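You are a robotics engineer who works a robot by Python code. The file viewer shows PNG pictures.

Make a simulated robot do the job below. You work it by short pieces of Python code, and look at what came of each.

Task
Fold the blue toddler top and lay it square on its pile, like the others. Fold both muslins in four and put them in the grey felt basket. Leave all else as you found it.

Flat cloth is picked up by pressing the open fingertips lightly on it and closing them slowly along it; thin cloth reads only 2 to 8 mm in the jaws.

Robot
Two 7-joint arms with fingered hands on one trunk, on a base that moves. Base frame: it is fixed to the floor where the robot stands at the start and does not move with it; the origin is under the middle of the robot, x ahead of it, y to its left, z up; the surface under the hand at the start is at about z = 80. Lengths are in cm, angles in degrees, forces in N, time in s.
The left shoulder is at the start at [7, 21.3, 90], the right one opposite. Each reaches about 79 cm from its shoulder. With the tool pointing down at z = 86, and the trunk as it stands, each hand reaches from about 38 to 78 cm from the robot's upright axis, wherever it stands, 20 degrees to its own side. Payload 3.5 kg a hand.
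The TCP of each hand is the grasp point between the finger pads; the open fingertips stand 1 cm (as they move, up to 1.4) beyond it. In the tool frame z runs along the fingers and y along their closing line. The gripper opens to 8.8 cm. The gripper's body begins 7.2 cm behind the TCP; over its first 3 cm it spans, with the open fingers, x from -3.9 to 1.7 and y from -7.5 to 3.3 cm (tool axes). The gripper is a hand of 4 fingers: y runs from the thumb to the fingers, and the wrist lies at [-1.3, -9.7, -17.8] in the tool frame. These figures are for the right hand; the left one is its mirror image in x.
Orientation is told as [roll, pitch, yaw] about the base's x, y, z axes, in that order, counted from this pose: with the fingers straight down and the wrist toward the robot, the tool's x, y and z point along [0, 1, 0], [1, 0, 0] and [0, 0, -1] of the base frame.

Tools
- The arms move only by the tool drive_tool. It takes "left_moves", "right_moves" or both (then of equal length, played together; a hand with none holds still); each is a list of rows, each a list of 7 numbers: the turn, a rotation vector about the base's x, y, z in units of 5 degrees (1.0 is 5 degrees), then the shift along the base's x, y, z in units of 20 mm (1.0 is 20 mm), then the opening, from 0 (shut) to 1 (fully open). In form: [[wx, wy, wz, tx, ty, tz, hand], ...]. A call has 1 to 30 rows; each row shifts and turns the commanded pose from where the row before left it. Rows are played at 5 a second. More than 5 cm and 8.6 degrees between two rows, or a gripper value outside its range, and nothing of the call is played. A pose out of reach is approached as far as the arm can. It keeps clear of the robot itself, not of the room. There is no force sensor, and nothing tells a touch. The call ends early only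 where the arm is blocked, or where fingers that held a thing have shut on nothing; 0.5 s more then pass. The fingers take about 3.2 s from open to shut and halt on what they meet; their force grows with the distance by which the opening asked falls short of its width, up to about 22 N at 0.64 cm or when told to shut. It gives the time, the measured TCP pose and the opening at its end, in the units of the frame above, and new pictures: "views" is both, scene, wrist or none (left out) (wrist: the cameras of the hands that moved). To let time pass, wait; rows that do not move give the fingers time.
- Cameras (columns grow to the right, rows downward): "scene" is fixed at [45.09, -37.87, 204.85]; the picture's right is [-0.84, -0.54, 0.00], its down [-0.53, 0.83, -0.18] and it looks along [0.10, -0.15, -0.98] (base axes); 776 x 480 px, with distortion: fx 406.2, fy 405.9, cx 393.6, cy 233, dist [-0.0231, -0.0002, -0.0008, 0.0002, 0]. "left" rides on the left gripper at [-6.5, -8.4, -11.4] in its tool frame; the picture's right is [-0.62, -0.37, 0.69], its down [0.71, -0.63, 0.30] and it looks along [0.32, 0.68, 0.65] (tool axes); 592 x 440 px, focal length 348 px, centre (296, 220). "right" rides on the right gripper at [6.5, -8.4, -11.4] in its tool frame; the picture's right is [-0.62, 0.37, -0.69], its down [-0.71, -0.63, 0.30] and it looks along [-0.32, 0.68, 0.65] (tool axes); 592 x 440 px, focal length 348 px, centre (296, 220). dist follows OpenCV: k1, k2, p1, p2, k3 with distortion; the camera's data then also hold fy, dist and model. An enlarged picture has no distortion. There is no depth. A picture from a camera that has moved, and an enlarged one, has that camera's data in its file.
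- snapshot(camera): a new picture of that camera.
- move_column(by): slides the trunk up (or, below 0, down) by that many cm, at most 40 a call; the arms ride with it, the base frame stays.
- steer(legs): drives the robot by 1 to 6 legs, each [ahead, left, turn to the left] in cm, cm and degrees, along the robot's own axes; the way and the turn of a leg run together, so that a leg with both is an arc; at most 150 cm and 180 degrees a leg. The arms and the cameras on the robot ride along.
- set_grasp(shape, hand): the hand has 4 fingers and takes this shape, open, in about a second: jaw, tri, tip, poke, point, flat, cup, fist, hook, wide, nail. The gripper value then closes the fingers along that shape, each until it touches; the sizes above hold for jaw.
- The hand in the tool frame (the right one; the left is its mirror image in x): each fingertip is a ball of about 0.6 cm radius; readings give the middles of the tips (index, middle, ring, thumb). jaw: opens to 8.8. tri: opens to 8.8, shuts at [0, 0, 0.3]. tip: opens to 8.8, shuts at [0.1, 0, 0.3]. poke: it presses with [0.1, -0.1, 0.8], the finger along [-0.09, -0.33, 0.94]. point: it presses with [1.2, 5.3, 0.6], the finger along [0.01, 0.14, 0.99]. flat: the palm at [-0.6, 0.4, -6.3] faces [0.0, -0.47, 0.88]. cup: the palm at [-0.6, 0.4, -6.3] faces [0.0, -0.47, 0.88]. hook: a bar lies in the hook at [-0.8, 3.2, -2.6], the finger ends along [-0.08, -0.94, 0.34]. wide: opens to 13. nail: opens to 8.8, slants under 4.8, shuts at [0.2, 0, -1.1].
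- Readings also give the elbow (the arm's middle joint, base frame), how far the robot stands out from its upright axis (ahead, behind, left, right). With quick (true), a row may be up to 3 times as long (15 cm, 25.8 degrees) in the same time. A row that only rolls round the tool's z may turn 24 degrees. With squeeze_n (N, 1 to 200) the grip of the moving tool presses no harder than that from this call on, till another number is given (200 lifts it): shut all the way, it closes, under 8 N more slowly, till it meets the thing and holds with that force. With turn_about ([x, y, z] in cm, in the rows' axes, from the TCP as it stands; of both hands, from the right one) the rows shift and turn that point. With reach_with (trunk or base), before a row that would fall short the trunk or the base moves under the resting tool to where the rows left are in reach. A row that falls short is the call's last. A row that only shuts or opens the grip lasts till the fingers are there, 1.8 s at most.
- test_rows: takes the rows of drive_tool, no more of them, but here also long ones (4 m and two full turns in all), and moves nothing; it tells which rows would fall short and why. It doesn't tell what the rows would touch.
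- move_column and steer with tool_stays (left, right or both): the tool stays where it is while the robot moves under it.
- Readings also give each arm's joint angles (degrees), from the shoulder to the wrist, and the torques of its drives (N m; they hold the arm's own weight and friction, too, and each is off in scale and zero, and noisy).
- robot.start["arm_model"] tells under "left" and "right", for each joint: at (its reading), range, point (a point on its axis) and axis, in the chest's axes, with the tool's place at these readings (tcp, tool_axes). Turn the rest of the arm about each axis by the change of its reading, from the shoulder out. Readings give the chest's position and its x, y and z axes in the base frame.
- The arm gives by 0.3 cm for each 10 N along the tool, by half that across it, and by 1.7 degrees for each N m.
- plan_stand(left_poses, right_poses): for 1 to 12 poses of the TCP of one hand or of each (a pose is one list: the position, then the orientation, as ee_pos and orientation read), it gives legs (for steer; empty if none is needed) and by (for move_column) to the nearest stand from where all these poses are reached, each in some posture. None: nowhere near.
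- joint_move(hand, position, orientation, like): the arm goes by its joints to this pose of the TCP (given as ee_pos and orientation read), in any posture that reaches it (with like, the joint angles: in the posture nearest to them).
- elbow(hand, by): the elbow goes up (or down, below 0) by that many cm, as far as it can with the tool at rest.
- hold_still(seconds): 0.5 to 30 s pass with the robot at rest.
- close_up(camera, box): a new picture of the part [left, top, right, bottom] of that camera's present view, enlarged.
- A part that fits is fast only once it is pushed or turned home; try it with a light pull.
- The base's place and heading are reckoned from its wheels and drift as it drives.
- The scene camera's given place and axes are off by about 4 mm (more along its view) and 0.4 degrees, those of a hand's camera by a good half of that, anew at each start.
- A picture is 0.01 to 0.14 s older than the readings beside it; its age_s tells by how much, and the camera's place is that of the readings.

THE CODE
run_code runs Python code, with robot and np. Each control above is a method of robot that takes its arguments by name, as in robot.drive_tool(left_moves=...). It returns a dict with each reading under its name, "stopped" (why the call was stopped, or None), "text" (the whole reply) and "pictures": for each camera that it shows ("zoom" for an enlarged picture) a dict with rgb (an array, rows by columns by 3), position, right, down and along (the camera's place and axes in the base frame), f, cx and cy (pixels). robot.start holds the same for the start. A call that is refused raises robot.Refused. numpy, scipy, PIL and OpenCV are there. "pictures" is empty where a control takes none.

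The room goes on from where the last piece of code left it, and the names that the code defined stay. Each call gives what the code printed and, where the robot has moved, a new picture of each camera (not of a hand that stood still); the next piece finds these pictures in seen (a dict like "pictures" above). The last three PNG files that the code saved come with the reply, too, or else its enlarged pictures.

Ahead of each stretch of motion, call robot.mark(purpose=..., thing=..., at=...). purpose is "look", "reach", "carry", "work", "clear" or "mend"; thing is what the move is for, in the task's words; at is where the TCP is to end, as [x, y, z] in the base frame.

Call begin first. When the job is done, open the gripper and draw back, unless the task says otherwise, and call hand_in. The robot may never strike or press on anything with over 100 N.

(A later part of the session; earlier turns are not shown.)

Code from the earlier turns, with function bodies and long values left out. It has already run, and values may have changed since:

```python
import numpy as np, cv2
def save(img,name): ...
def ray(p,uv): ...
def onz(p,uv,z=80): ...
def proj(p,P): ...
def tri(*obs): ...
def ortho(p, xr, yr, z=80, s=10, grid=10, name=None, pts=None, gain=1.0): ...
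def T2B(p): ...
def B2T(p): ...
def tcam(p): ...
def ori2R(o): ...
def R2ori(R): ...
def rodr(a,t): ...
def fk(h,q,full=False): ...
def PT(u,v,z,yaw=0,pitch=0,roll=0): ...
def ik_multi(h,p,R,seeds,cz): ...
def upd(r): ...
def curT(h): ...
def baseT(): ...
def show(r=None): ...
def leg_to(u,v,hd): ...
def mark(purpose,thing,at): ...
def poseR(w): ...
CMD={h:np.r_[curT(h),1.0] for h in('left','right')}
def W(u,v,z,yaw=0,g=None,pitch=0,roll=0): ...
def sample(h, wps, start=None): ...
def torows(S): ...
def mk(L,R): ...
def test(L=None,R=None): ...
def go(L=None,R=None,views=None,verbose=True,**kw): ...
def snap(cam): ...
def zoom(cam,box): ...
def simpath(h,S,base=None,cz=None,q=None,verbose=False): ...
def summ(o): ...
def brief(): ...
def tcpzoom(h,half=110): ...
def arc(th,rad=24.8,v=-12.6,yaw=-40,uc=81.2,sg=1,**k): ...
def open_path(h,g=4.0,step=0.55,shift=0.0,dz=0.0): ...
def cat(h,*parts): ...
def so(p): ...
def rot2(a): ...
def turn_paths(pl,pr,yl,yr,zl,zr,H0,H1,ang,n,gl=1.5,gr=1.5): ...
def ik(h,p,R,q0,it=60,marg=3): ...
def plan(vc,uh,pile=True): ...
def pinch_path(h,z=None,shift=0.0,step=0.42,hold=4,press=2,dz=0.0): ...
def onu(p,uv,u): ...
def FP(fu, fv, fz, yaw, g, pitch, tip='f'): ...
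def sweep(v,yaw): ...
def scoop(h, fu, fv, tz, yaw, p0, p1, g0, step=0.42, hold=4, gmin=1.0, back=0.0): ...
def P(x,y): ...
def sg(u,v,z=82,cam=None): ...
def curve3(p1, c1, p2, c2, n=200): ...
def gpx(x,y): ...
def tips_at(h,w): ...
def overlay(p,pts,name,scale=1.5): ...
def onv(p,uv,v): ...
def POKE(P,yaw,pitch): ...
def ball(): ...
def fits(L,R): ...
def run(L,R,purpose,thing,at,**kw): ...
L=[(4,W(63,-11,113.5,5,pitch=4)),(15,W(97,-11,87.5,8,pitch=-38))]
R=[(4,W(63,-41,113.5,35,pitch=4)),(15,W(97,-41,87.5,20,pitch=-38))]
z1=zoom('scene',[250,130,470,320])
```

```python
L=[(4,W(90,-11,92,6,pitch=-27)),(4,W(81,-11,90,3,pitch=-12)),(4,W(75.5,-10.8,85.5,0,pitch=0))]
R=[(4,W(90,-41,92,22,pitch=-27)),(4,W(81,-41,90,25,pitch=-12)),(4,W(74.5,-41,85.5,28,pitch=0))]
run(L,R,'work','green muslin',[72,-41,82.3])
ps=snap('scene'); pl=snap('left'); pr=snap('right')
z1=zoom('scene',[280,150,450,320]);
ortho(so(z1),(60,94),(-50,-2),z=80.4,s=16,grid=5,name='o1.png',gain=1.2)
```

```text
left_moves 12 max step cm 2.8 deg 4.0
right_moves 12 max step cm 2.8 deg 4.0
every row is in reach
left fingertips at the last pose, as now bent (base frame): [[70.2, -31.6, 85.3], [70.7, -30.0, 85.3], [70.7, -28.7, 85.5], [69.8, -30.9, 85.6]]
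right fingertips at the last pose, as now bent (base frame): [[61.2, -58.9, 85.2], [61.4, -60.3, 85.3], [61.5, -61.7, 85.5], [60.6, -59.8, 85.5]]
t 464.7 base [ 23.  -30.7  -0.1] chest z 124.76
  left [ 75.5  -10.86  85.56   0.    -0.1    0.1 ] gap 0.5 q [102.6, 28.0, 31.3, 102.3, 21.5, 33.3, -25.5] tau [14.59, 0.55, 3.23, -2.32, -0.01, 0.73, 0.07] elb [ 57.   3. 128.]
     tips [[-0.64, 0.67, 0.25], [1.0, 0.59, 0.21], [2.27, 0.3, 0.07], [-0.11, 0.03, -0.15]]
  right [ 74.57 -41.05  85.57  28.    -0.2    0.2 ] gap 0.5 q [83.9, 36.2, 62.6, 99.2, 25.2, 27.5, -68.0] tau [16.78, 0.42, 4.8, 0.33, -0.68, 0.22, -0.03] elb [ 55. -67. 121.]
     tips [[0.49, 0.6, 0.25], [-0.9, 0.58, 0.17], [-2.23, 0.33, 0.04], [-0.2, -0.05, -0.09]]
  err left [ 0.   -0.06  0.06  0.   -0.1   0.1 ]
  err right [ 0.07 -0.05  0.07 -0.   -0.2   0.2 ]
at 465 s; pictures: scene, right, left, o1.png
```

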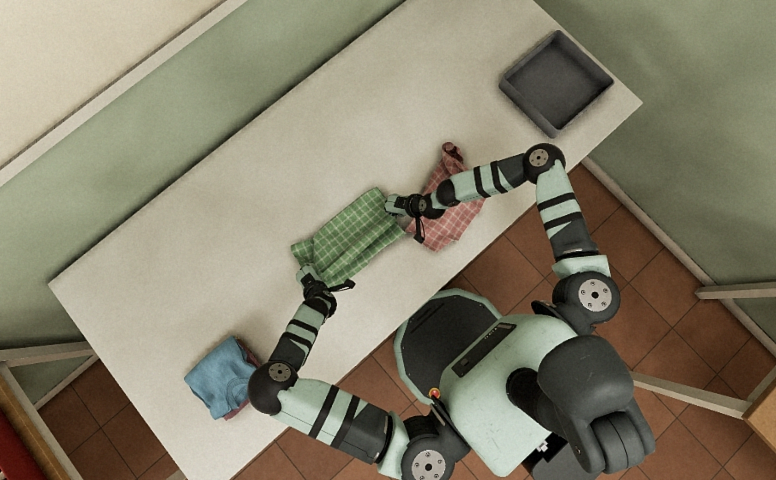

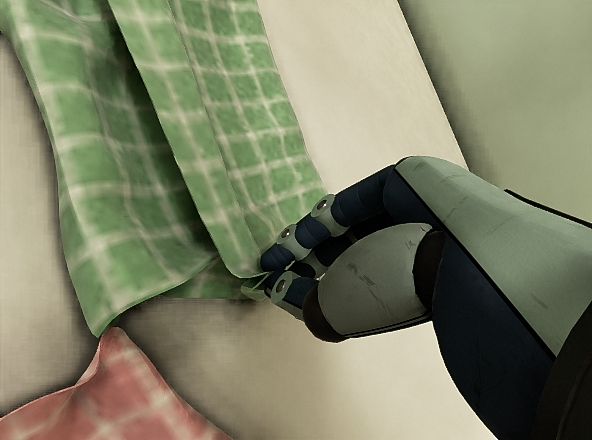

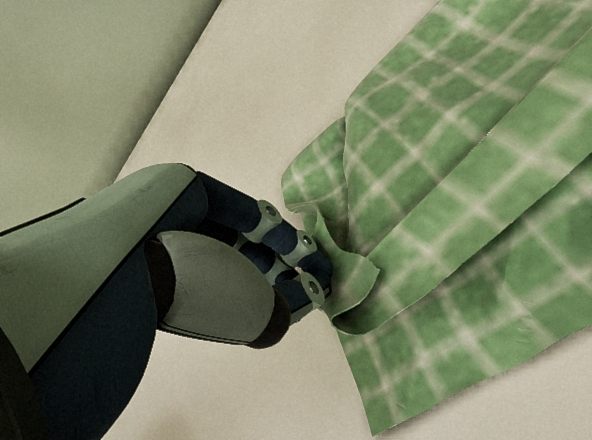

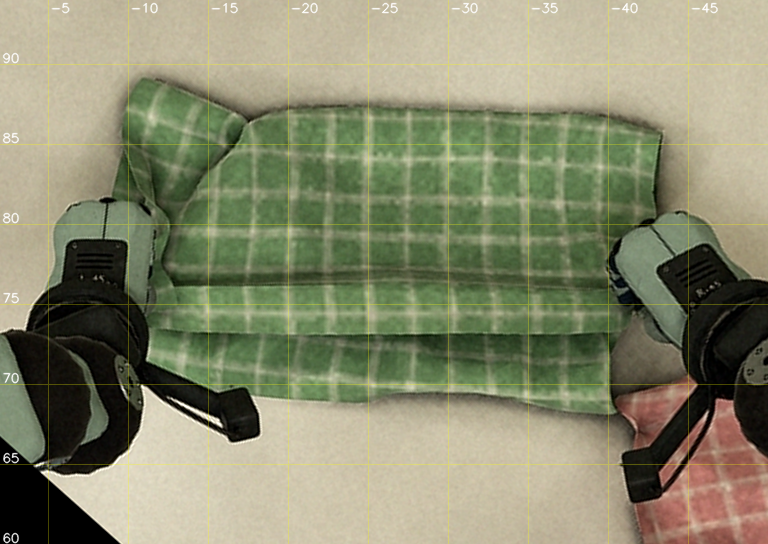

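```python
print(onz(pl,(373,435),80.4),onz(pr,(95,337),82))
SL=cat('left',[(5,W(72.2,-10.4,82.2,18,pitch=4))],lambda:open_path('left',g=3.6,step=0.55),[(5,W(70.5,-8.5,91,5,g=4))])
SR=cat('right',[(5,W(71.2,-41.2,82.6,28,pitch=4))],lambda:open_path('right',g=3.6,step=0.55),[(5,W(70,-44,91,25,g=4))])
run(SL,SR,'work','green muslin',[71.2,-41.2,82.6],verbose=False)
ps=snap('scene'); pl=snap('left'); pr=snap('right')
z1=zoom('scene',[280,150,450,320]);
ortho(so(z1),(60,94),(-50,-2),z=80.6,s=16,grid=5,name='o1.png',gain=1.2)
```

```text
[70.71707876 -6.98474742 80.4       ] [ 68.34113998 -40.02871288  82.        ]
left_moves 17 max step cm 2.7 deg 5.5
right_moves 17 max step cm 2.6 deg 1.5
every row is in reach
left fingertips at the last pose, as now bent (base frame): [[66.1, -27.9, 90.8], [66.4, -26.4, 90.8], [66.3, -25.0, 91.0], [65.6, -27.3, 91.1]]
right fingertips at the last pose, as now bent (base frame): [[56.1, -60.6, 90.7], [56.2, -62.0, 90.8], [56.2, -63.4, 91.0], [55.5, -61.4, 91.1]]
at 470 s; pictures: scene, right, left, o1.png
```

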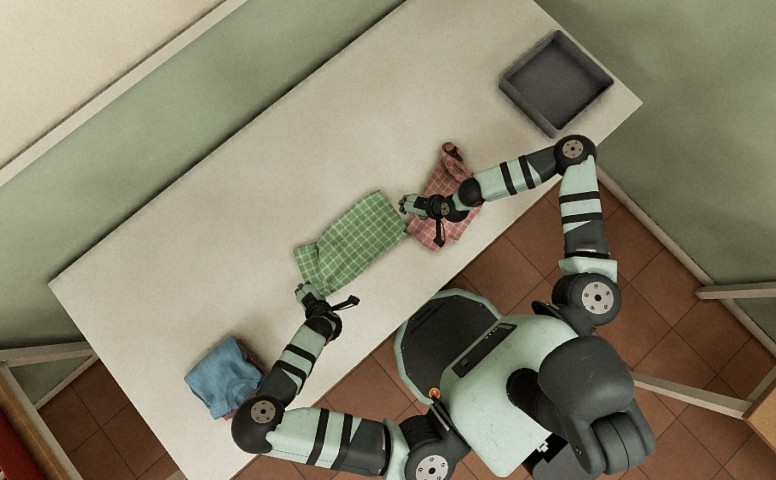

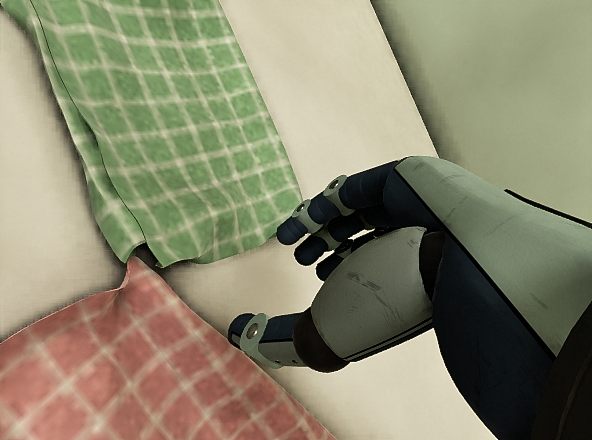

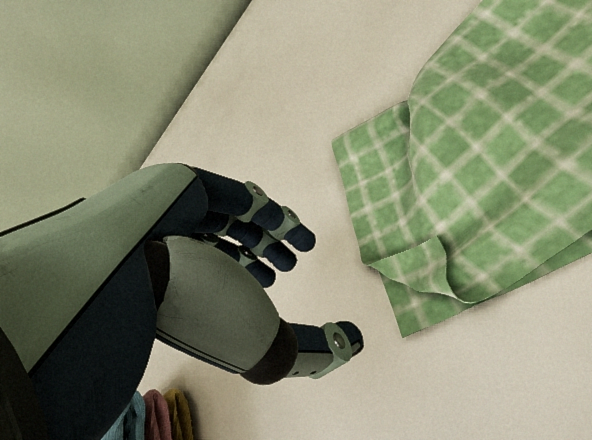

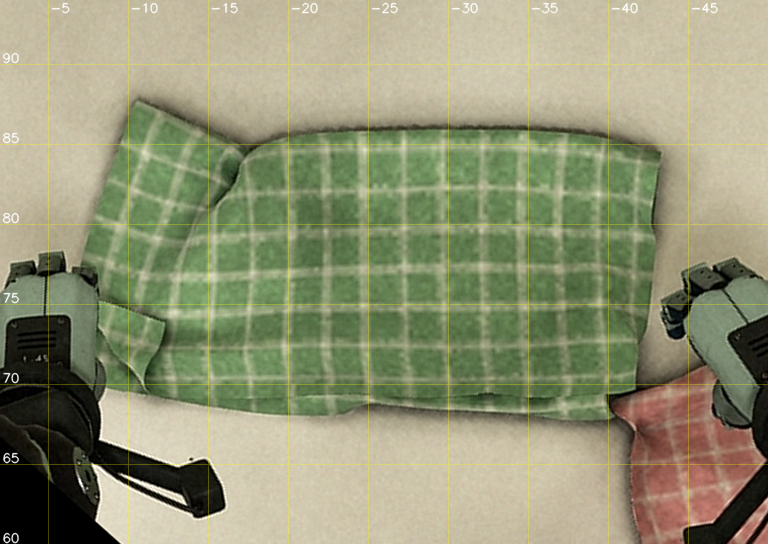

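```python
z2=zoom('left',[300,70,540,350]); save(z2['rgb'],'z2.png')
z3=zoom('scene',[285,225,350,300]); save(z3['rgb'],'z3.png')
z4=zoom('right',[60,170,320,300]); save(z4['rgb'],'z4.png')
```

```text
at 470 s; pictures: z2.png, z3.png, z4.png
```

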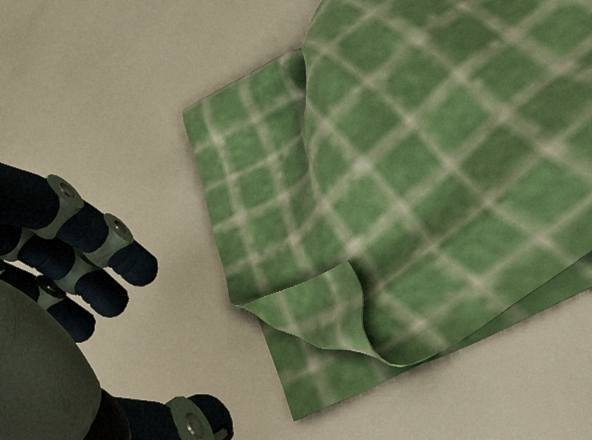

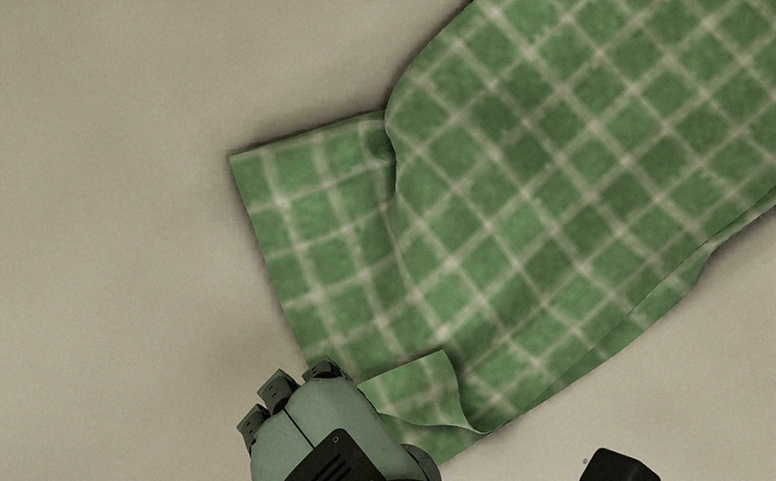

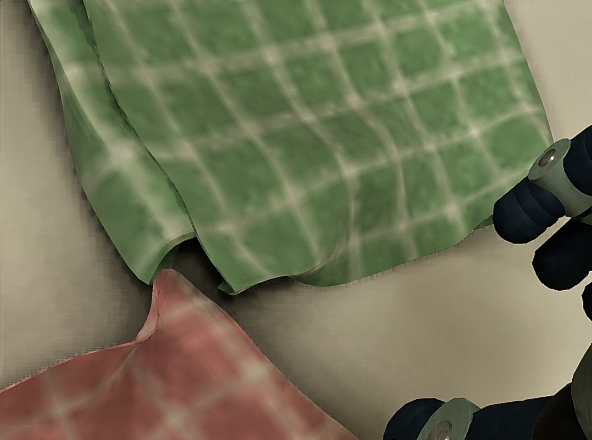

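```python
print(tri((z2,(350,260)),(so(z3),(443,350))), tri((z2,(183,110)),(so(z3),(230,156))), onz(z2,(294,421),80.3), onz(z2,(230,304),80.8), onz(z2,(400,366),80.8))
S=cat('left',[(7,W(77,-15.3,85,-45,g=1.4)),(3,W(76.8,-15.2,81.75,-50,g=1.2)),(4,W(73.6,-11,81.65,-50)),(5,W(70,-6,81.45,-50)),(4,W(69.5,-3.5,88,-45,g=3))])
run(S,None,'work','green muslin',[70,-6,81.5])
ps=snap('scene'); pl=snap('left')
```

```text
(array([ 73.64, -12.45,  81.3 ]), [0.12, 0.12]) (array([ 87.47, -10.63,  81.52]), [0.06, 0.06]) [70.07118993 -6.56928212 80.3       ] [76.00267774 -6.86283464 80.8       ] [ 69.38656121 -11.50649065  80.8       ]
TOO FAST
at 470 s; pictures: none, as the robot has not moved
```

```python
S=cat('left',[(9,W(76.6,-15.0,84.5,-45,g=1.4)),(3,W(76.4,-14.9,81.5,-50,g=1.2)),(4,W(73.4,-11,81.4,-50)),(5,W(70,-6,81.3,-50)),(4,W(69.5,-3.5,88,-45,g=3))])
run(S,None,'work','green muslin',[70,-6,81.5])
ps=snap('scene'); pl=snap('left')
```

```text
left_moves 25 max step cm 2.4 deg 7.7
every row is in reach
left fingertips at the last pose, as now bent (base frame): [[66.8, -24.6, 87.7], [68.1, -23.9, 87.7], [69.3, -23.3, 88.0], [64.7, -19.9, 87.8]]
t 475.7 base [ 23.  -30.7  -0.1] chest z 124.69
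  left [ 69.51  -3.56  88.   -44.8   -0.2   -0.  ] gap 2.67 q [115.3, 48.5, 11.5, 105.3, -7.6, -1.4, -86.7] tau [10.94, -2.61, 3.35, -2.34, -0.69, 0.19, 0.09] elb [ 49.  12. 131.]
     tips [[-0.46, 2.12, 0.33], [0.91, 2.05, 0.34], [2.29, 2.11, -0.04], [0.07, -2.12, 0.28]]
  right [ 69.97 -44.    91.02  25.3    0.1    0.2 ] gap 3.92 q [91.0, 47.1, 64.6, 117.1, 35.4, 32.8, -59.9] tau [15.37, 0.33, 5.02, 0.88, -0.7, 0.23, 0.0] elb [ 52. -72. 124.]
     tips [[0.49, 2.61, 0.27], [-0.84, 2.57, 0.28], [-2.32, 2.63, 0.01], [-0.01, -2.66, 0.27]]
  err left [ 0.01 -0.06  0.    0.2  -0.2  -0.  ]
at 476 s; pictures: scene, left
```

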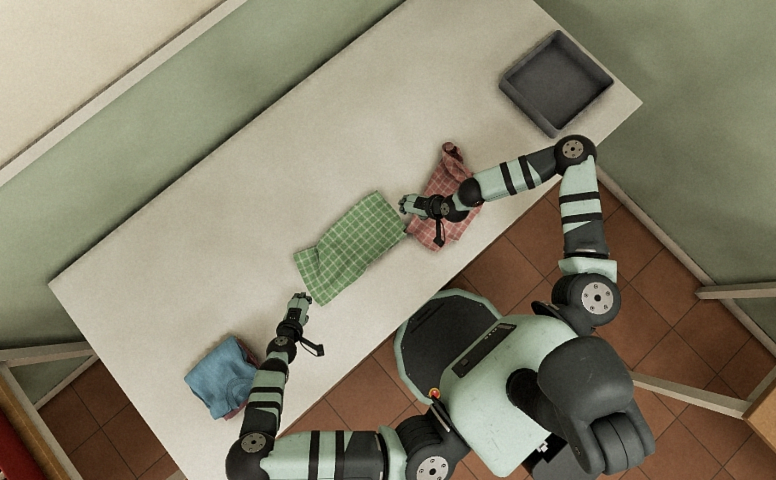

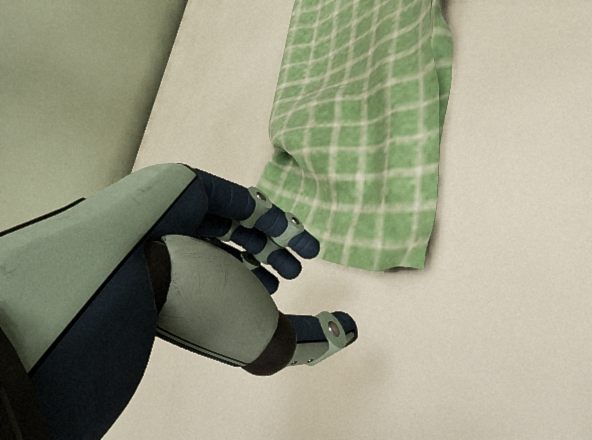

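```python
z1=zoom('scene',[280,170,440,320]);
ortho(so(z1),(60,94),(-50,-2),z=80.6,s=18,grid=5,name='o1.png',gain=1.2)
ortho(pl,(60,94),(-50,-2),z=80.6,s=18,grid=5,name='o2.png',gain=1.0)
z2=zoom('left',[250,90,470,290]); save(z2['rgb'],'z2.png')
```

```text
at 476 s; pictures: o1.png, o2.png, z2.png
```

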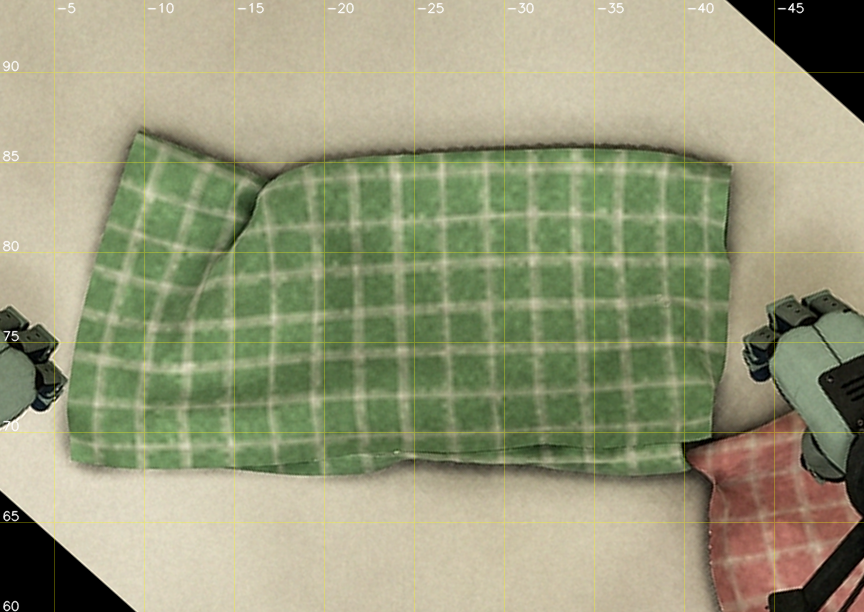

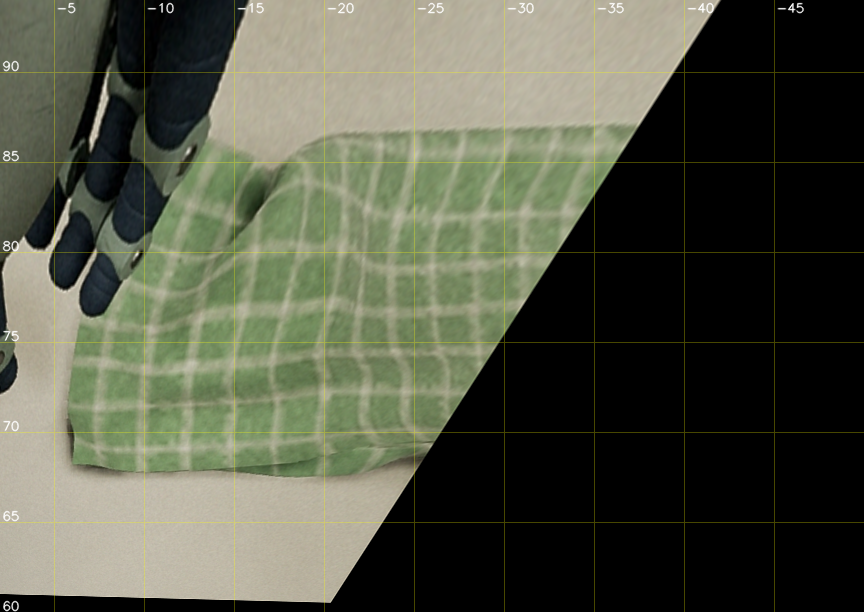

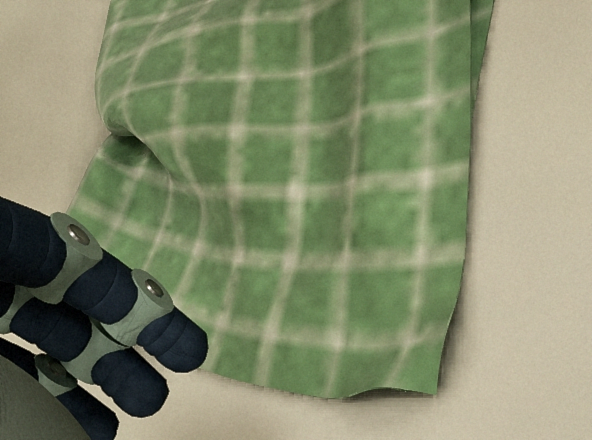

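```python
def fold2(base):
    SL=cat('left',[(12,W(82.9,-10.5,87,-100,g=3.6)),(4,W(82.85,-11.5,81,-104)),(4,W(83,-10,84,-100)),(5,W(83,-20,92,-97,pitch=-10)),(5,W(82.8,-33,89,-94,pitch=-10)),(4,W(82.6,-40,82.5,-92)),(4,W(82.6,-46,82,-92))])
    SR=cat('right',[(12,W(70,-11,87,88,g=3.6)),(4,W(71.2,-9.3,81,90)),(4,W(71,-9.3,84,90)),(5,W(71,-20,92,90)),(5,W(71,-32,89,90)),(4,W(70.9,-38.6,82.5,90)),(4,W(70.9,-44,82,90))])
    return SL,SR
SL,SR=fold2(None)
for b in [(23,-30.7,0),(27,-24,0),(25,-22,0),(28,-27,0)]:
    print(b); print(' L',summ(simpath('left',SL,base=np.array(b)))); print(' R',summ(simpath('right',SR,base=np.array(b))))
print(robot.start['arm_model']['left'] if False else [j['range'] for j in robot.start['arm_model']['left']['joints']] if 'joints' in robot.start['arm_model']['left'] else robot.start['arm_model']['left'].keys())
t=test(SL[::2],SR[::2]); print(t['text'][:700])
```

```text
(23, -30.7, 0)
 L maxerr 31.5 bad [12, 13, 14, 15, 16, 17, 18, 19, 20, 21, 22, 31, 32, 33, 34, 35, 36, 37, 38] qmin [  49.  -22.  -10.    4.  -57.  -98. -121.] qmax [115.  48.  49. 104.   4.  -2. -32.]
 R maxerr 6.1 bad [14, 15, 16, 17, 18, 19, 20] qmin [  67.  -22.   56.   26.   22.  -26. -127.] qmax [ 91.  47.  71. 116.  42.  33. -60.]
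(27, -24, 0)
 L maxerr 28.8 bad [32, 33, 34, 35, 36, 37, 38] qmin [  60.  -22.   15.    4.  -17.  -63. -140.] qmax [113.  44.  91. 117.  56.  13. -63.]
 R maxerr 0.0 bad [] qmin [  75.   -6.   51.   61.   22.  -26. -133.] qmax [ 92.  64.  66. 125.  30.  31. -72.]
(25, -22, 0)
 L maxerr 28.7 bad [15, 16, 17, 18, 30, 31, 32, 33, 34, 35, 36, 37, 38] qmin [  50.  -22.    1.    4.  -47.  -82. -151.] qmax [111.  40.  69. 114.  52.  13. -31.]
 R maxerr 0.0 bad [] qmin [  76.   -4.   50.   59.   21.  -31. -134.] qmax [ 93.  65.  65. 120.  30.  26. -75.]
(28, -27, 0)
 L maxerr 20.8 bad [34, 35, 36, 37, 38] qmin [  60.  -22.   10.    4.  -18.  -66. -137.] qmax [116.  49.  79. 117.  53.   9. -68.]
 R maxerr 0.0 bad [] qmin [  74.  -11.   55.   57.   23.  -20. -131.] qmax [ 91.  59.  69. 127.  33.  36. -66.]
dict_keys(['at', 'range', 'point', 'axis', 'slides', 'tcp', 'tool_axes'])
left_moves 19 max step cm 6.3 deg 12.8
right_moves 19 max step cm 7.8 deg 14.9
left hand would fall short: row 6, 7, 8, 9, 10, 11, 16, 17, 18, 19 (row 6: the arm is stretched; short by 0.4 cm and 1.0 degrees; no clear posture reaches the last pose from here; it does with the base 10.0 cm ahead and 0.0 to the left and the trunk moved by -15.0; with reach_with the robot looks for a place from which the rows are in reach)
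right hand would fall short: row 8, 9, 10 (row 8: joint 2 at its end (1 is at the shoulder); short by 2.7 cm and 1.0 degrees; another posture of the arm reaches the last pose; with reach_with the robot looks for a place from which the rows are in reach)
left fingertips at the last pose, as now bent (base frame): [[66.1, -68.5, 81.6], [67.4, -68.9, 81.7], [68.8, -69.3, 82.0], [67.8, -64.6, 81.7]]
right fingertips at the last pose, as now bent (base frame): [[56.6, -58.8, 81.7], [58.0, -59.2, 81.7], [59.3, -59.6, 82.0], [55.7, -64.0, 81.7]]
left hand would fall short: row 6, 7, 8, 9, 10, 11, 16, 17, 18, 19 (row 6: the arm is stretched; short by 0.4 cm and 1.0 degrees; no clear posture reaches the last pose from here; it does with the base 10.0 cm ahead and 0.0 to the left and the trunk moved by -15.0; with reach_with the robot looks for a place from which the rows are in reach)
right hand would fall short: row 8, 9, 10 (row 8: joint 2 at its end (1 is at the shoulder); short by 2.7 cm and 1.0 degrees; another posture of the arm reaches the last pose; with reach_with the robot looks for a place from which the rows are in reach)
left fingertips at the last pose, as now bent (base frame): [[66.1, -68.5, 81.6], [67.4, -68.9, 81.7],
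at 476 s; pictures: scene
```

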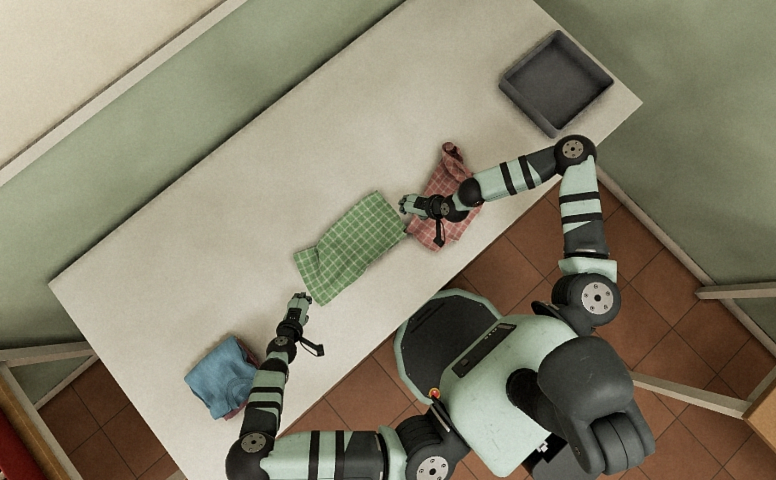

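```python
def fold2(base):
    SL=cat('left',[(12,W(82.9,-10.5,87,-96,g=3.6)),(4,W(82.85,-11.5,81,-100)),(4,W(83,-10,84,-98)),(5,W(83,-20,92,-92,pitch=-8)),(5,W(82.8,-33,89,-85,pitch=-10)),(4,W(82.6,-40,82.5,-82,pitch=-10)),(4,W(82.6,-46,82,-82,pitch=-10))])
    SR=cat('right',[(12,W(70,-11,87,88,g=3.6)),(4,W(71.2,-9.3,81,90)),(4,W(71,-9.3,84,90)),(5,W(71,-20,92,90)),(5,W(71,-32,89,90)),(4,W(70.9,-38.6,82.5,90)),(4,W(70.9,-44,82,90))])
    return SL,SR
SL,SR=fold2(None)
for cz in (115,108):
  for b in [(23,-30.7,0),(27,-26,0),(24,-25,0)]:
    print(cz,b); oL=simpath('left',SL,base=np.array(b),cz=cz); oR=simpath('right',SR,base=np.array(b),cz=cz)
    print(' L',summ(oL),oL[:,8].min().round()); print(' R',summ(oR),oR[:,8].min().round())
print(robot.start['arm_model']['left']['range'])
```

```text
115 (23, -30.7, 0)
 L maxerr 0.8 bad [37, 38] qmin [  78.  -18.    7.   17.  -13.  -73. -103.] qmax [137.  50.  44. 113.   3.  -8. -79.] 107.0
 R maxerr 0.0 bad [] qmin [  85.  -20.   62.   43.   31.  -25. -123.] qmax [105.  48.  75. 123.  52.  23. -46.] 111.0
115 (27, -26, 0)
 L maxerr 0.0 bad [] qmin [  82.  -20.    8.   28.  -12.  -54. -102.] qmax [139.  48.  45. 125.   4.   3. -77.] 109.0
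 R maxerr 0.0 bad [] qmin [  87.   -4.   59.   72.   31.  -24. -127.] qmax [107.  61.  74. 133.  52.  24. -50.] 113.0
115 (24, -25, 0)
 L maxerr 9.1 bad [35, 36, 37, 38] qmin [  73.  -22.   13.    6.  -12.  -63. -105.] qmax [134.  44.  63. 120.  30.   1. -75.] 106.0
 R maxerr 0.0 bad [] qmin [  87.   -5.   57.   65.   31.  -30. -128.] qmax [106.  61.  73. 126.  50.  20. -56.] 113.0
108 (23, -30.7, 0)
 L maxerr 0.0 bad [] qmin [  91.  -13.    5.   32.  -11.  -72. -100.] qmax [152.  48.  46. 116.   9. -15. -75.] 107.0
 R maxerr 0.0 bad [] qmin [  94.  -16.   65.   52.   35.  -29. -118.] qmax [114.  48.  79. 124.  61.  13. -40.] 109.0
108 (27, -26, 0)
 L maxerr 0.0 bad [] qmin [  95.  -15.    6.   43.   -9.  -58. -100.] qmax [155.  47.  48. 128.  11.  -5. -71.] 109.0
 R maxerr 0.0 bad [] qmin [  96.   -2.   63.   78.   35.  -28. -122.] qmax [118.  61.  78. 134.  62.  12. -42.] 110.0
108 (24, -25, 0)
 L maxerr 2.3 bad [37, 38] qmin [ 87. -22.  12.  23. -11. -64. -97.] qmax [148.  44.  55. 122.  16.  -7. -69.] 105.0
 R maxerr 0.0 bad [] qmin [  96.   -2.   60.   71.   35.  -33. -125.] qmax [117.  60.  77. 127.  60.  10. -49.] 110.0
[[-66.0, 170.0], [-23.0, 147.0], [-147.0, 147.0], [2.0, 144.0], [-84.0, 84.0], [-115.0, 115.0], [-172.0, 172.0]]
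at 476 s; pictures: none, as the robot has not moved
```

```python
mark('reach','green muslin',[82.9,-11.5,81])
r=upd(robot.move_column(by=-15,tool_stays='both')); show(r)
for h in CMD: CMD[h][:6]=curT(h)
SL,SR=fold2(None)
t=test(SL[::2],SR[::2]); print('short' in t['text'])
```

```text
t 478.4 base [ 23.  -30.7  -0.1] chest z 109.91
  left [ 69.51  -3.6   88.1  -44.9   -0.4   -0.2 ] gap 2.7 q [149.1, 50.1, 5.3, 116.3, 8.8, -12.7, -78.4] tau [9.19, -5.62, 4.34, -3.69, -0.73, 0.42, 0.06] elb [ 42.  13. 125.]
     tips [[-0.46, 2.12, 0.33], [0.91, 2.05, 0.34], [2.29, 2.11, -0.04], [0.07, -2.12, 0.28]]
  right [ 69.99 -44.05  91.15  24.9    0.     0.  ] gap 3.92 q [112.3, 48.4, 74.9, 125.0, 59.4, 15.9, -40.2] tau [13.92, -0.85, 4.88, -1.43, -0.67, 0.46, -0.06] elb [ 50. -72. 118.]
     tips [[0.49, 2.61, 0.27], [-0.84, 2.57, 0.28], [-2.32, 2.63, 0.01], [-0.01, -2.66, 0.27]]
left_moves 19 max step cm 6.3 deg 11.9
right_moves 19 max step cm 7.8 deg 15.0
every row is in reach
left fingertips at the last pose, as now bent (base frame): [[66.4, -68.6, 81.9], [67.8, -68.7, 82.0], [69.2, -68.9, 82.3], [67.5, -64.5, 81.3]]
right fingertips at the last pose, as now bent (base frame): [[56.7, -58.8, 81.6], [58.0, -59.1, 81.6], [59.4, -59.5, 81.8], [55.8, -63.9, 81.5]]
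False
at 478 s; pictures: scene
```

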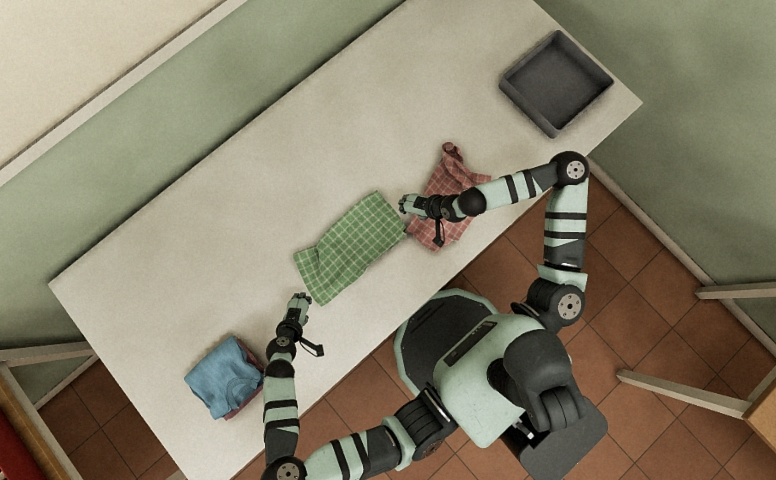

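```python
L=[(11,W(82.9,-10.8,86,-98,g=3.6)),(2,W(82.9,-11.0,85,-100,g=3.6))]
R=[(13,W(70.6,-10,85.5,89,g=3.6))]
run(L,R,'reach','green muslin',[82.9,-11.5,81])
ps=snap('scene'); pl=snap('left'); pr=snap('right')
ortho(pl,(64,92),(-24,0),z=80.6,s=24,grid=2,name='o1.png',gain=1.0)
ortho(pr,(64,92),(-24,0),z=80.6,s=24,grid=2,name='o2.png',gain=1.0)
```

```text
left_moves 13 max step cm 2.1 deg 6.9
right_moves 13 max step cm 4.0 deg 7.4
every row is in reach
left fingertips at the last pose, as now bent (base frame): [[75.5, -34.6, 84.5], [76.8, -35.2, 84.6], [78.1, -35.8, 84.9], [77.8, -31.0, 84.6]]
right fingertips at the last pose, as now bent (base frame): [[65.6, -25.9, 85.1], [66.9, -26.3, 85.1], [68.3, -26.7, 85.3], [64.6, -31.1, 85.0]]
t 482.2 base [ 23.  -30.7  -0.1] chest z 109.79
  left [ 82.9  -10.98  84.9  -99.9    0.2    0.5 ] gap 3.4 q [103.7, 20.8, 26.2, 47.9, -12.1, -69.9, -99.2] tau [17.87, 0.21, 2.31, -5.55, -0.47, 0.23, 0.06] elb [ 58.  -0. 114.]
     tips [[-0.5, 2.45, 0.4], [0.85, 2.32, 0.34], [2.26, 2.46, -0.02], [-0.04, -2.51, 0.3]]
  right [70.62 -9.9  85.33 89.2   0.1   0.  ] gap 3.7 q [99.1, -12.5, 69.9, 60.8, 35.5, -23.5, -90.6] tau [19.54, 1.58, 4.59, -1.69, -0.83, 0.11, 0.03] elb [ 58. -43. 113.]
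     tips [[0.51, 2.48, 0.41], [-0.91, 2.42, 0.32], [-2.32, 2.42, 0.02], [-0.02, -2.46, 0.35]]
  err left [-0.    0.02 -0.1   0.1   0.2   0.5 ]
  err right [ 0.02  0.1  -0.17  0.2   0.1   0.  ]
at 482 s; pictures: scene, right, left, o1.png, o2.png
```

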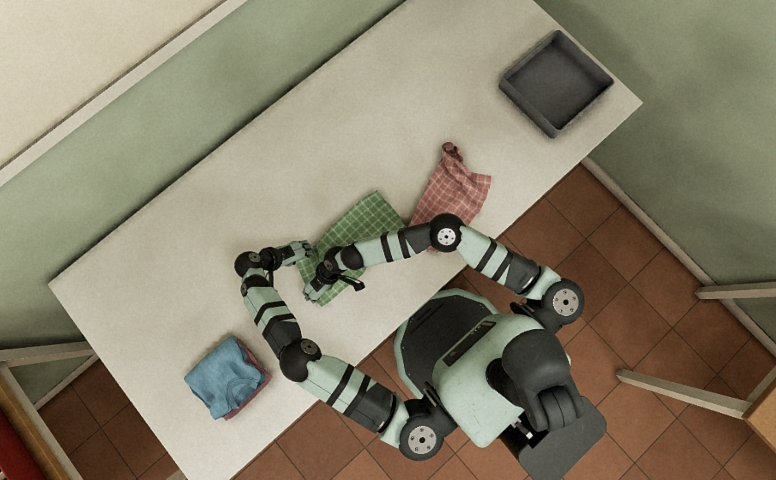

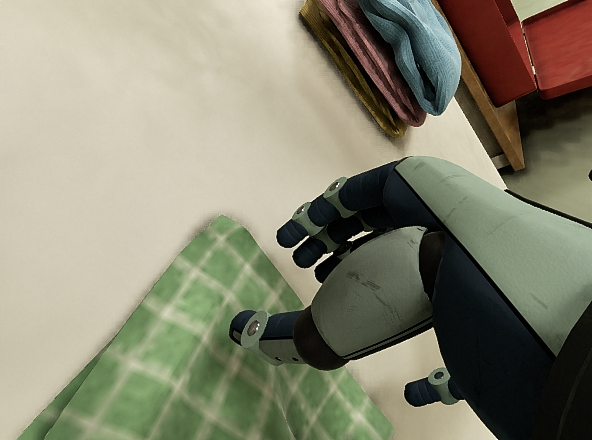

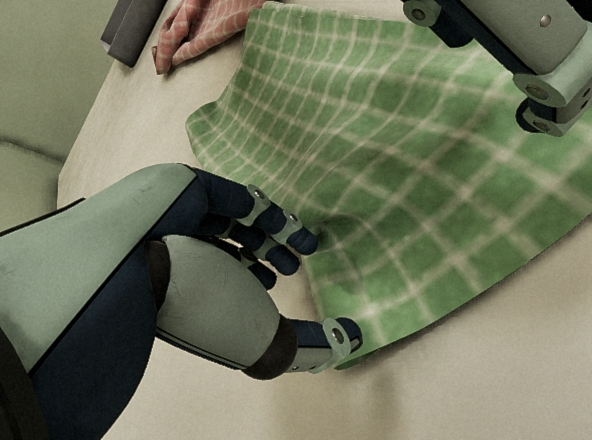

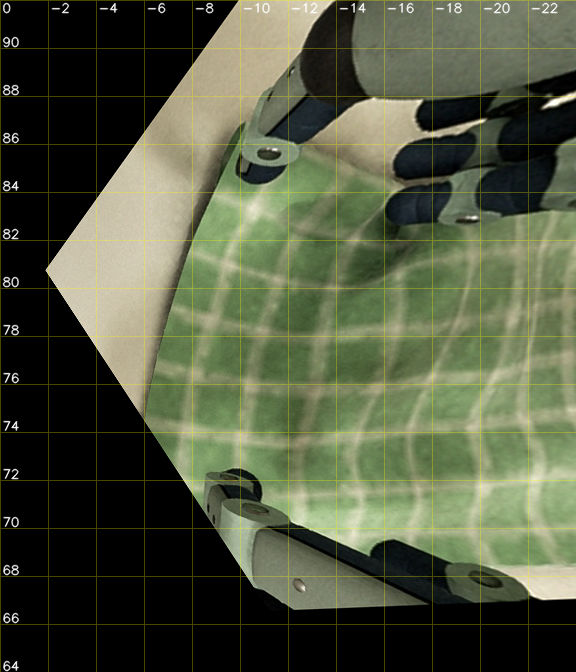

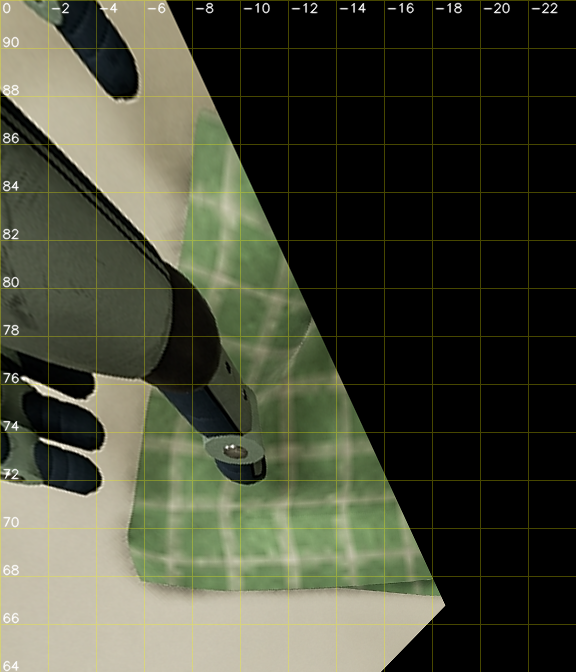

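```python
SL=cat('left',[(2,W(82.65,-11.35,82.3,-101,g=3.6)),(2,W(82.65,-11.35,80.9,-101,g=3.6))],lambda:pinch_path('left',hold=4),[(4,W(82.8,-9.6,84,-98))])
SR=cat('right',[(2,W(71.1,-9.2,82.3,89,g=3.6)),(2,W(71.1,-9.2,80.95,89,g=3.6))],lambda:pinch_path('right',hold=4),[(4,W(71,-9.4,84,89))])
run(SL,SR,'reach','green muslin',[82.65,-11.35,80.9],squeeze_n=11)
ps=snap('scene'); pl=snap('left'); pr=snap('right')
```

```text
left_moves 21 max step cm 1.6 deg 1.0
right_moves 21 max step cm 1.9 deg 0.0
every row is in reach
left fingertips at the last pose, as now bent (base frame): [[75.8, -33.5, 83.5], [77.1, -33.9, 83.5], [78.3, -34.6, 83.9], [78.2, -29.2, 83.6]]
right fingertips at the last pose, as now bent (base frame): [[66.1, -25.6, 83.6], [67.4, -26.1, 83.6], [68.8, -26.5, 83.9], [65.2, -30.5, 83.6]]
t 487.4 base [ 23.  -30.7  -0.1] chest z 109.87
  left [ 82.81  -9.46  83.88 -98.1    0.2    0.2 ] gap 0.57 q [102.5, 22.3, 25.5, 47.5, -13.0, -69.2, -98.8] tau [17.7, -0.24, 2.42, -5.4, -0.35, 0.24, 0.1] elb [ 58.   1. 113.]
     tips [[-0.55, 0.82, 0.25], [0.9, 0.81, 0.35], [2.39, 0.39, 0.14], [-0.02, -0.42, 0.1]]
  right [71.06 -9.37 83.84 89.1   0.1   0.  ] gap 0.65 q [96.2, -14.5, 69.9, 56.2, 36.2, -23.6, -93.5] tau [19.37, 1.11, 4.65, -1.37, -0.78, 0.0, 0.07] elb [ 58. -42. 112.]
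     tips [[0.53, 0.54, 0.18], [-0.89, 0.77, 0.33], [-2.35, 0.42, 0.09], [0.03, -0.12, -0.03]]
  err left [ 0.01  0.14 -0.12 -0.1   0.2   0.2 ]
  err right [ 0.06  0.03 -0.16  0.1   0.1   0.  ]
at 488 s; pictures: scene, right, left
```

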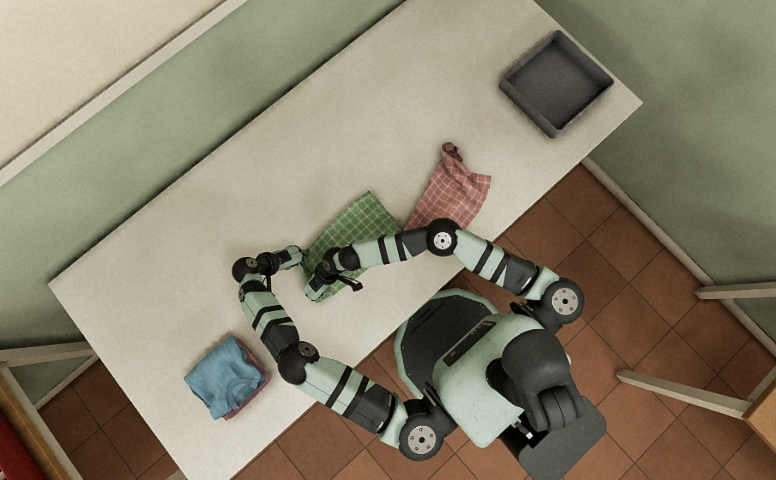

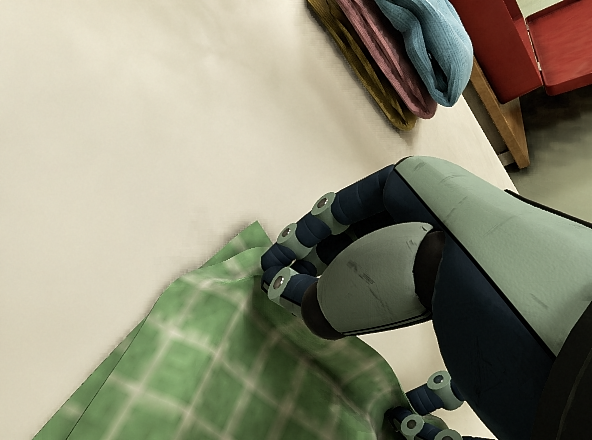

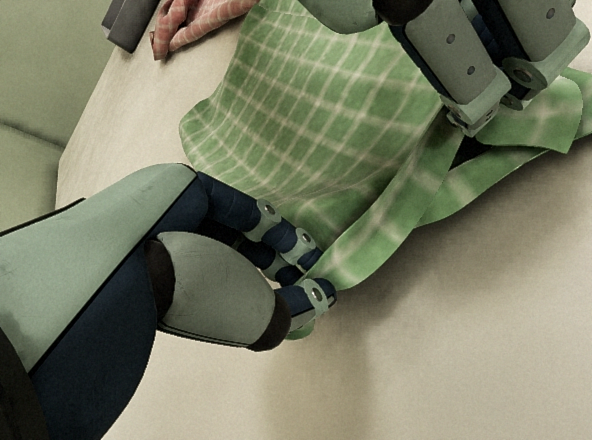

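```python
z1=zoom('left',[380,40,592,260]); save(z1['rgb'],'z1.png')
z2=zoom('left',[250,210,420,360]); save(z2['rgb'],'z2.png')
z3=zoom('right',[140,190,330,340]); save(z3['rgb'],'z3.png')
```

```text
at 488 s; pictures: z1.png, z2.png, z3.png
```

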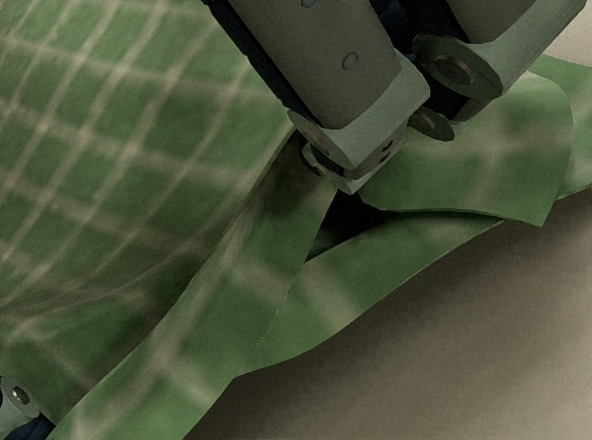

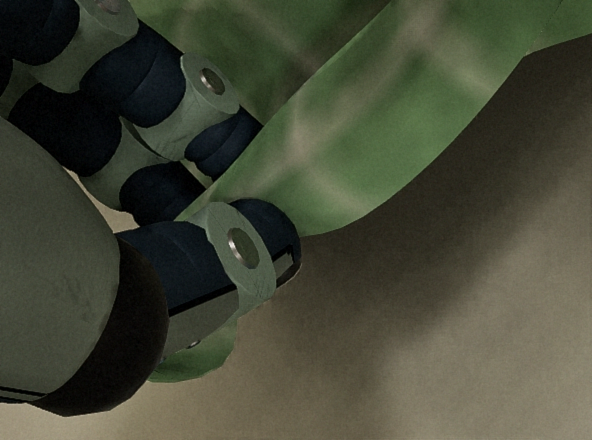

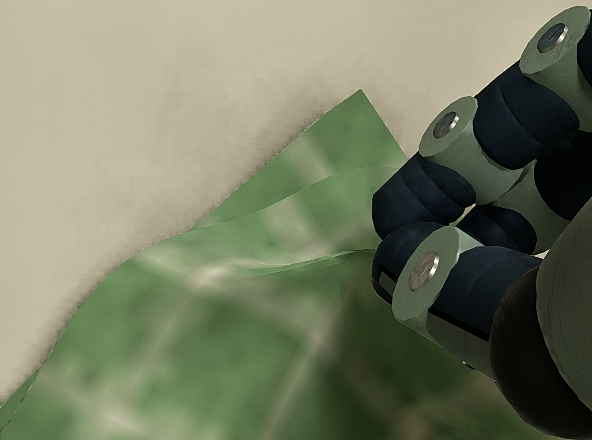

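```python
print(onz(z3,(361,90),80.3), onz(z3,(410,158),80.3), onz(z3,(205,218),80.3))
ortho(pr,(64,86),(-20,0),z=80.3,s=28,grid=2,name='o2.png',gain=1.0)
ortho(pl,(64,86),(-20,0),z=80.3,s=28,grid=2,name='o1.png',gain=1.0)
```

```text
[69.90211021 -4.67855968 80.3       ] [71.59597901 -4.975444   80.3       ] [68.88202557 -9.11369349 80.3       ]
at 488 s; pictures: o2.png, o1.png
```

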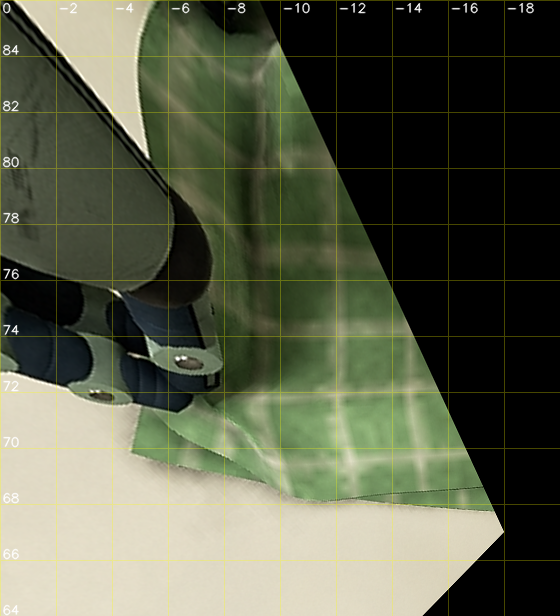

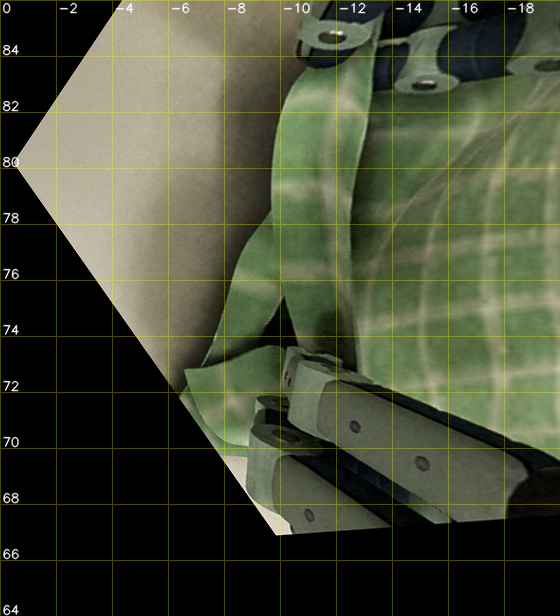

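```python
SR=cat('right',[(2,W(71.4,-9.6,82.8,89))],[(11,W(71.8,-7.2,82.8,89,g=6.0))],[(3,W(71.8,-7.2,80.8,89,g=6.0))],lambda:pinch_path('right',shift=-0.85,step=0.45,hold=4),[(4,W(71.5,-9.4,84,89))])
print(len(SR))
run(None,SR,'mend','green muslin',[71.8,-9.4,80.8],squeeze_n=11)
pl=snap('left'); pr=snap('right')
z1=zoom('left',[380,40,592,260]); save(z1['rgb'],'z1.png')
z3=zoom('right',[140,190,330,340]); save(z3['rgb'],'z3.png')
```

```text
38
right_moves 30 max step cm 1.6 deg 0.0
every row is in reach
right fingertips at the last pose, as now bent (base frame): [[66.1, -27.5, 83.7], [67.5, -27.8, 83.6], [68.7, -28.5, 83.8], [66.4, -28.3, 83.9]]
t 496.6 base [ 23.  -30.7  -0.1] chest z 109.87
  left [ 82.83  -9.52  83.86 -98.1    0.2    0.2 ] gap 0.57 q [102.5, 22.2, 25.5, 47.4, -13.0, -69.2, -98.9] tau [17.21, -0.27, 2.3, -5.65, -0.38, 0.2, 0.1] elb [ 58.   1. 113.]
     tips [[-0.55, 0.82, 0.25], [0.9, 0.81, 0.35], [2.39, 0.39, 0.14], [-0.02, -0.35, 0.14]]
  right [71.61 -9.33 83.79 89.1   0.2  -0.  ] gap 0.8 q [96.8, -15.5, 67.4, 54.5, 34.0, -25.8, -92.1] tau [19.61, 1.4, 4.49, -1.75, -0.75, 0.03, 0.07] elb [ 58. -42. 112.]
     tips [[0.42, 1.01, 0.27], [-0.91, 0.89, 0.3], [-2.37, 0.57, 0.09], [0.13, -0.29, -0.04]]
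  err right [ 0.11  0.07 -0.21  0.1   0.2  -0.  ]
at 497 s; pictures: scene, right, z1.png, z3.png
```

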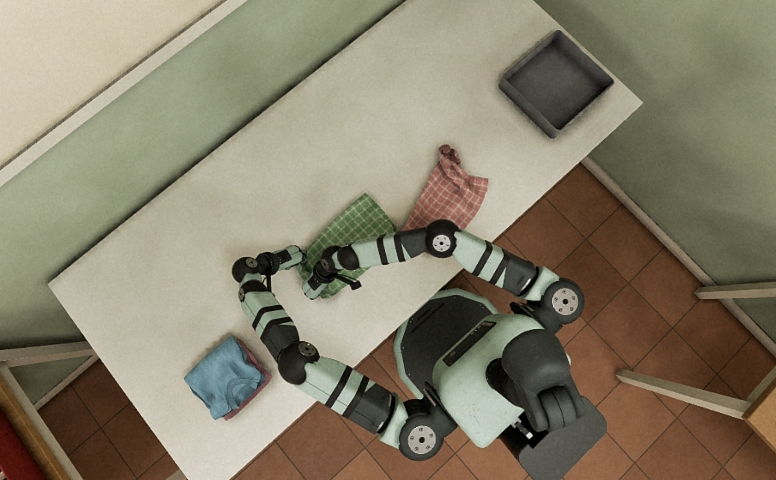

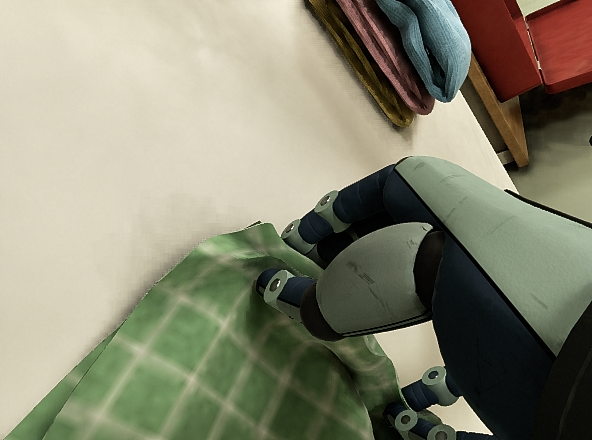

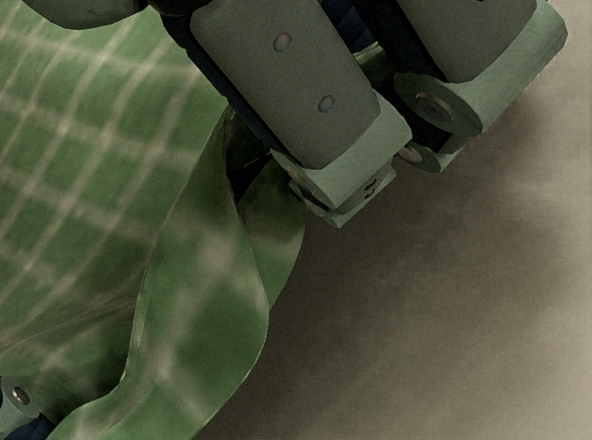

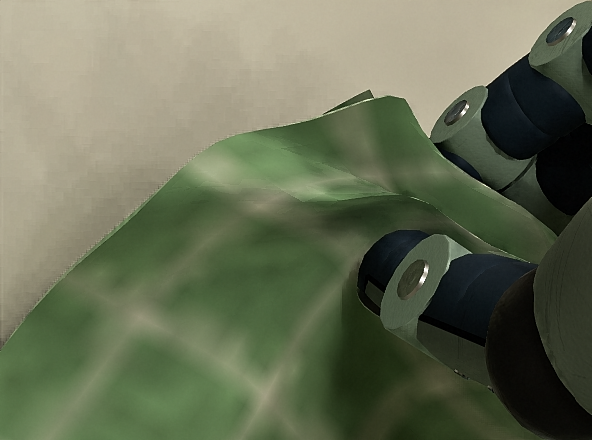

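```python
z1=zoom('scene',[280,165,440,315]);
ortho(so(z1),(60,94),(-50,-2),z=80.6,s=18,grid=5,name='o1.png',gain=1.2)
ortho(pl,(60,94),(-50,-2),z=80.6,s=18,grid=5,name='o2.png',gain=1.0)
```

```text
at 497 s; pictures: o1.png, o2.png
```

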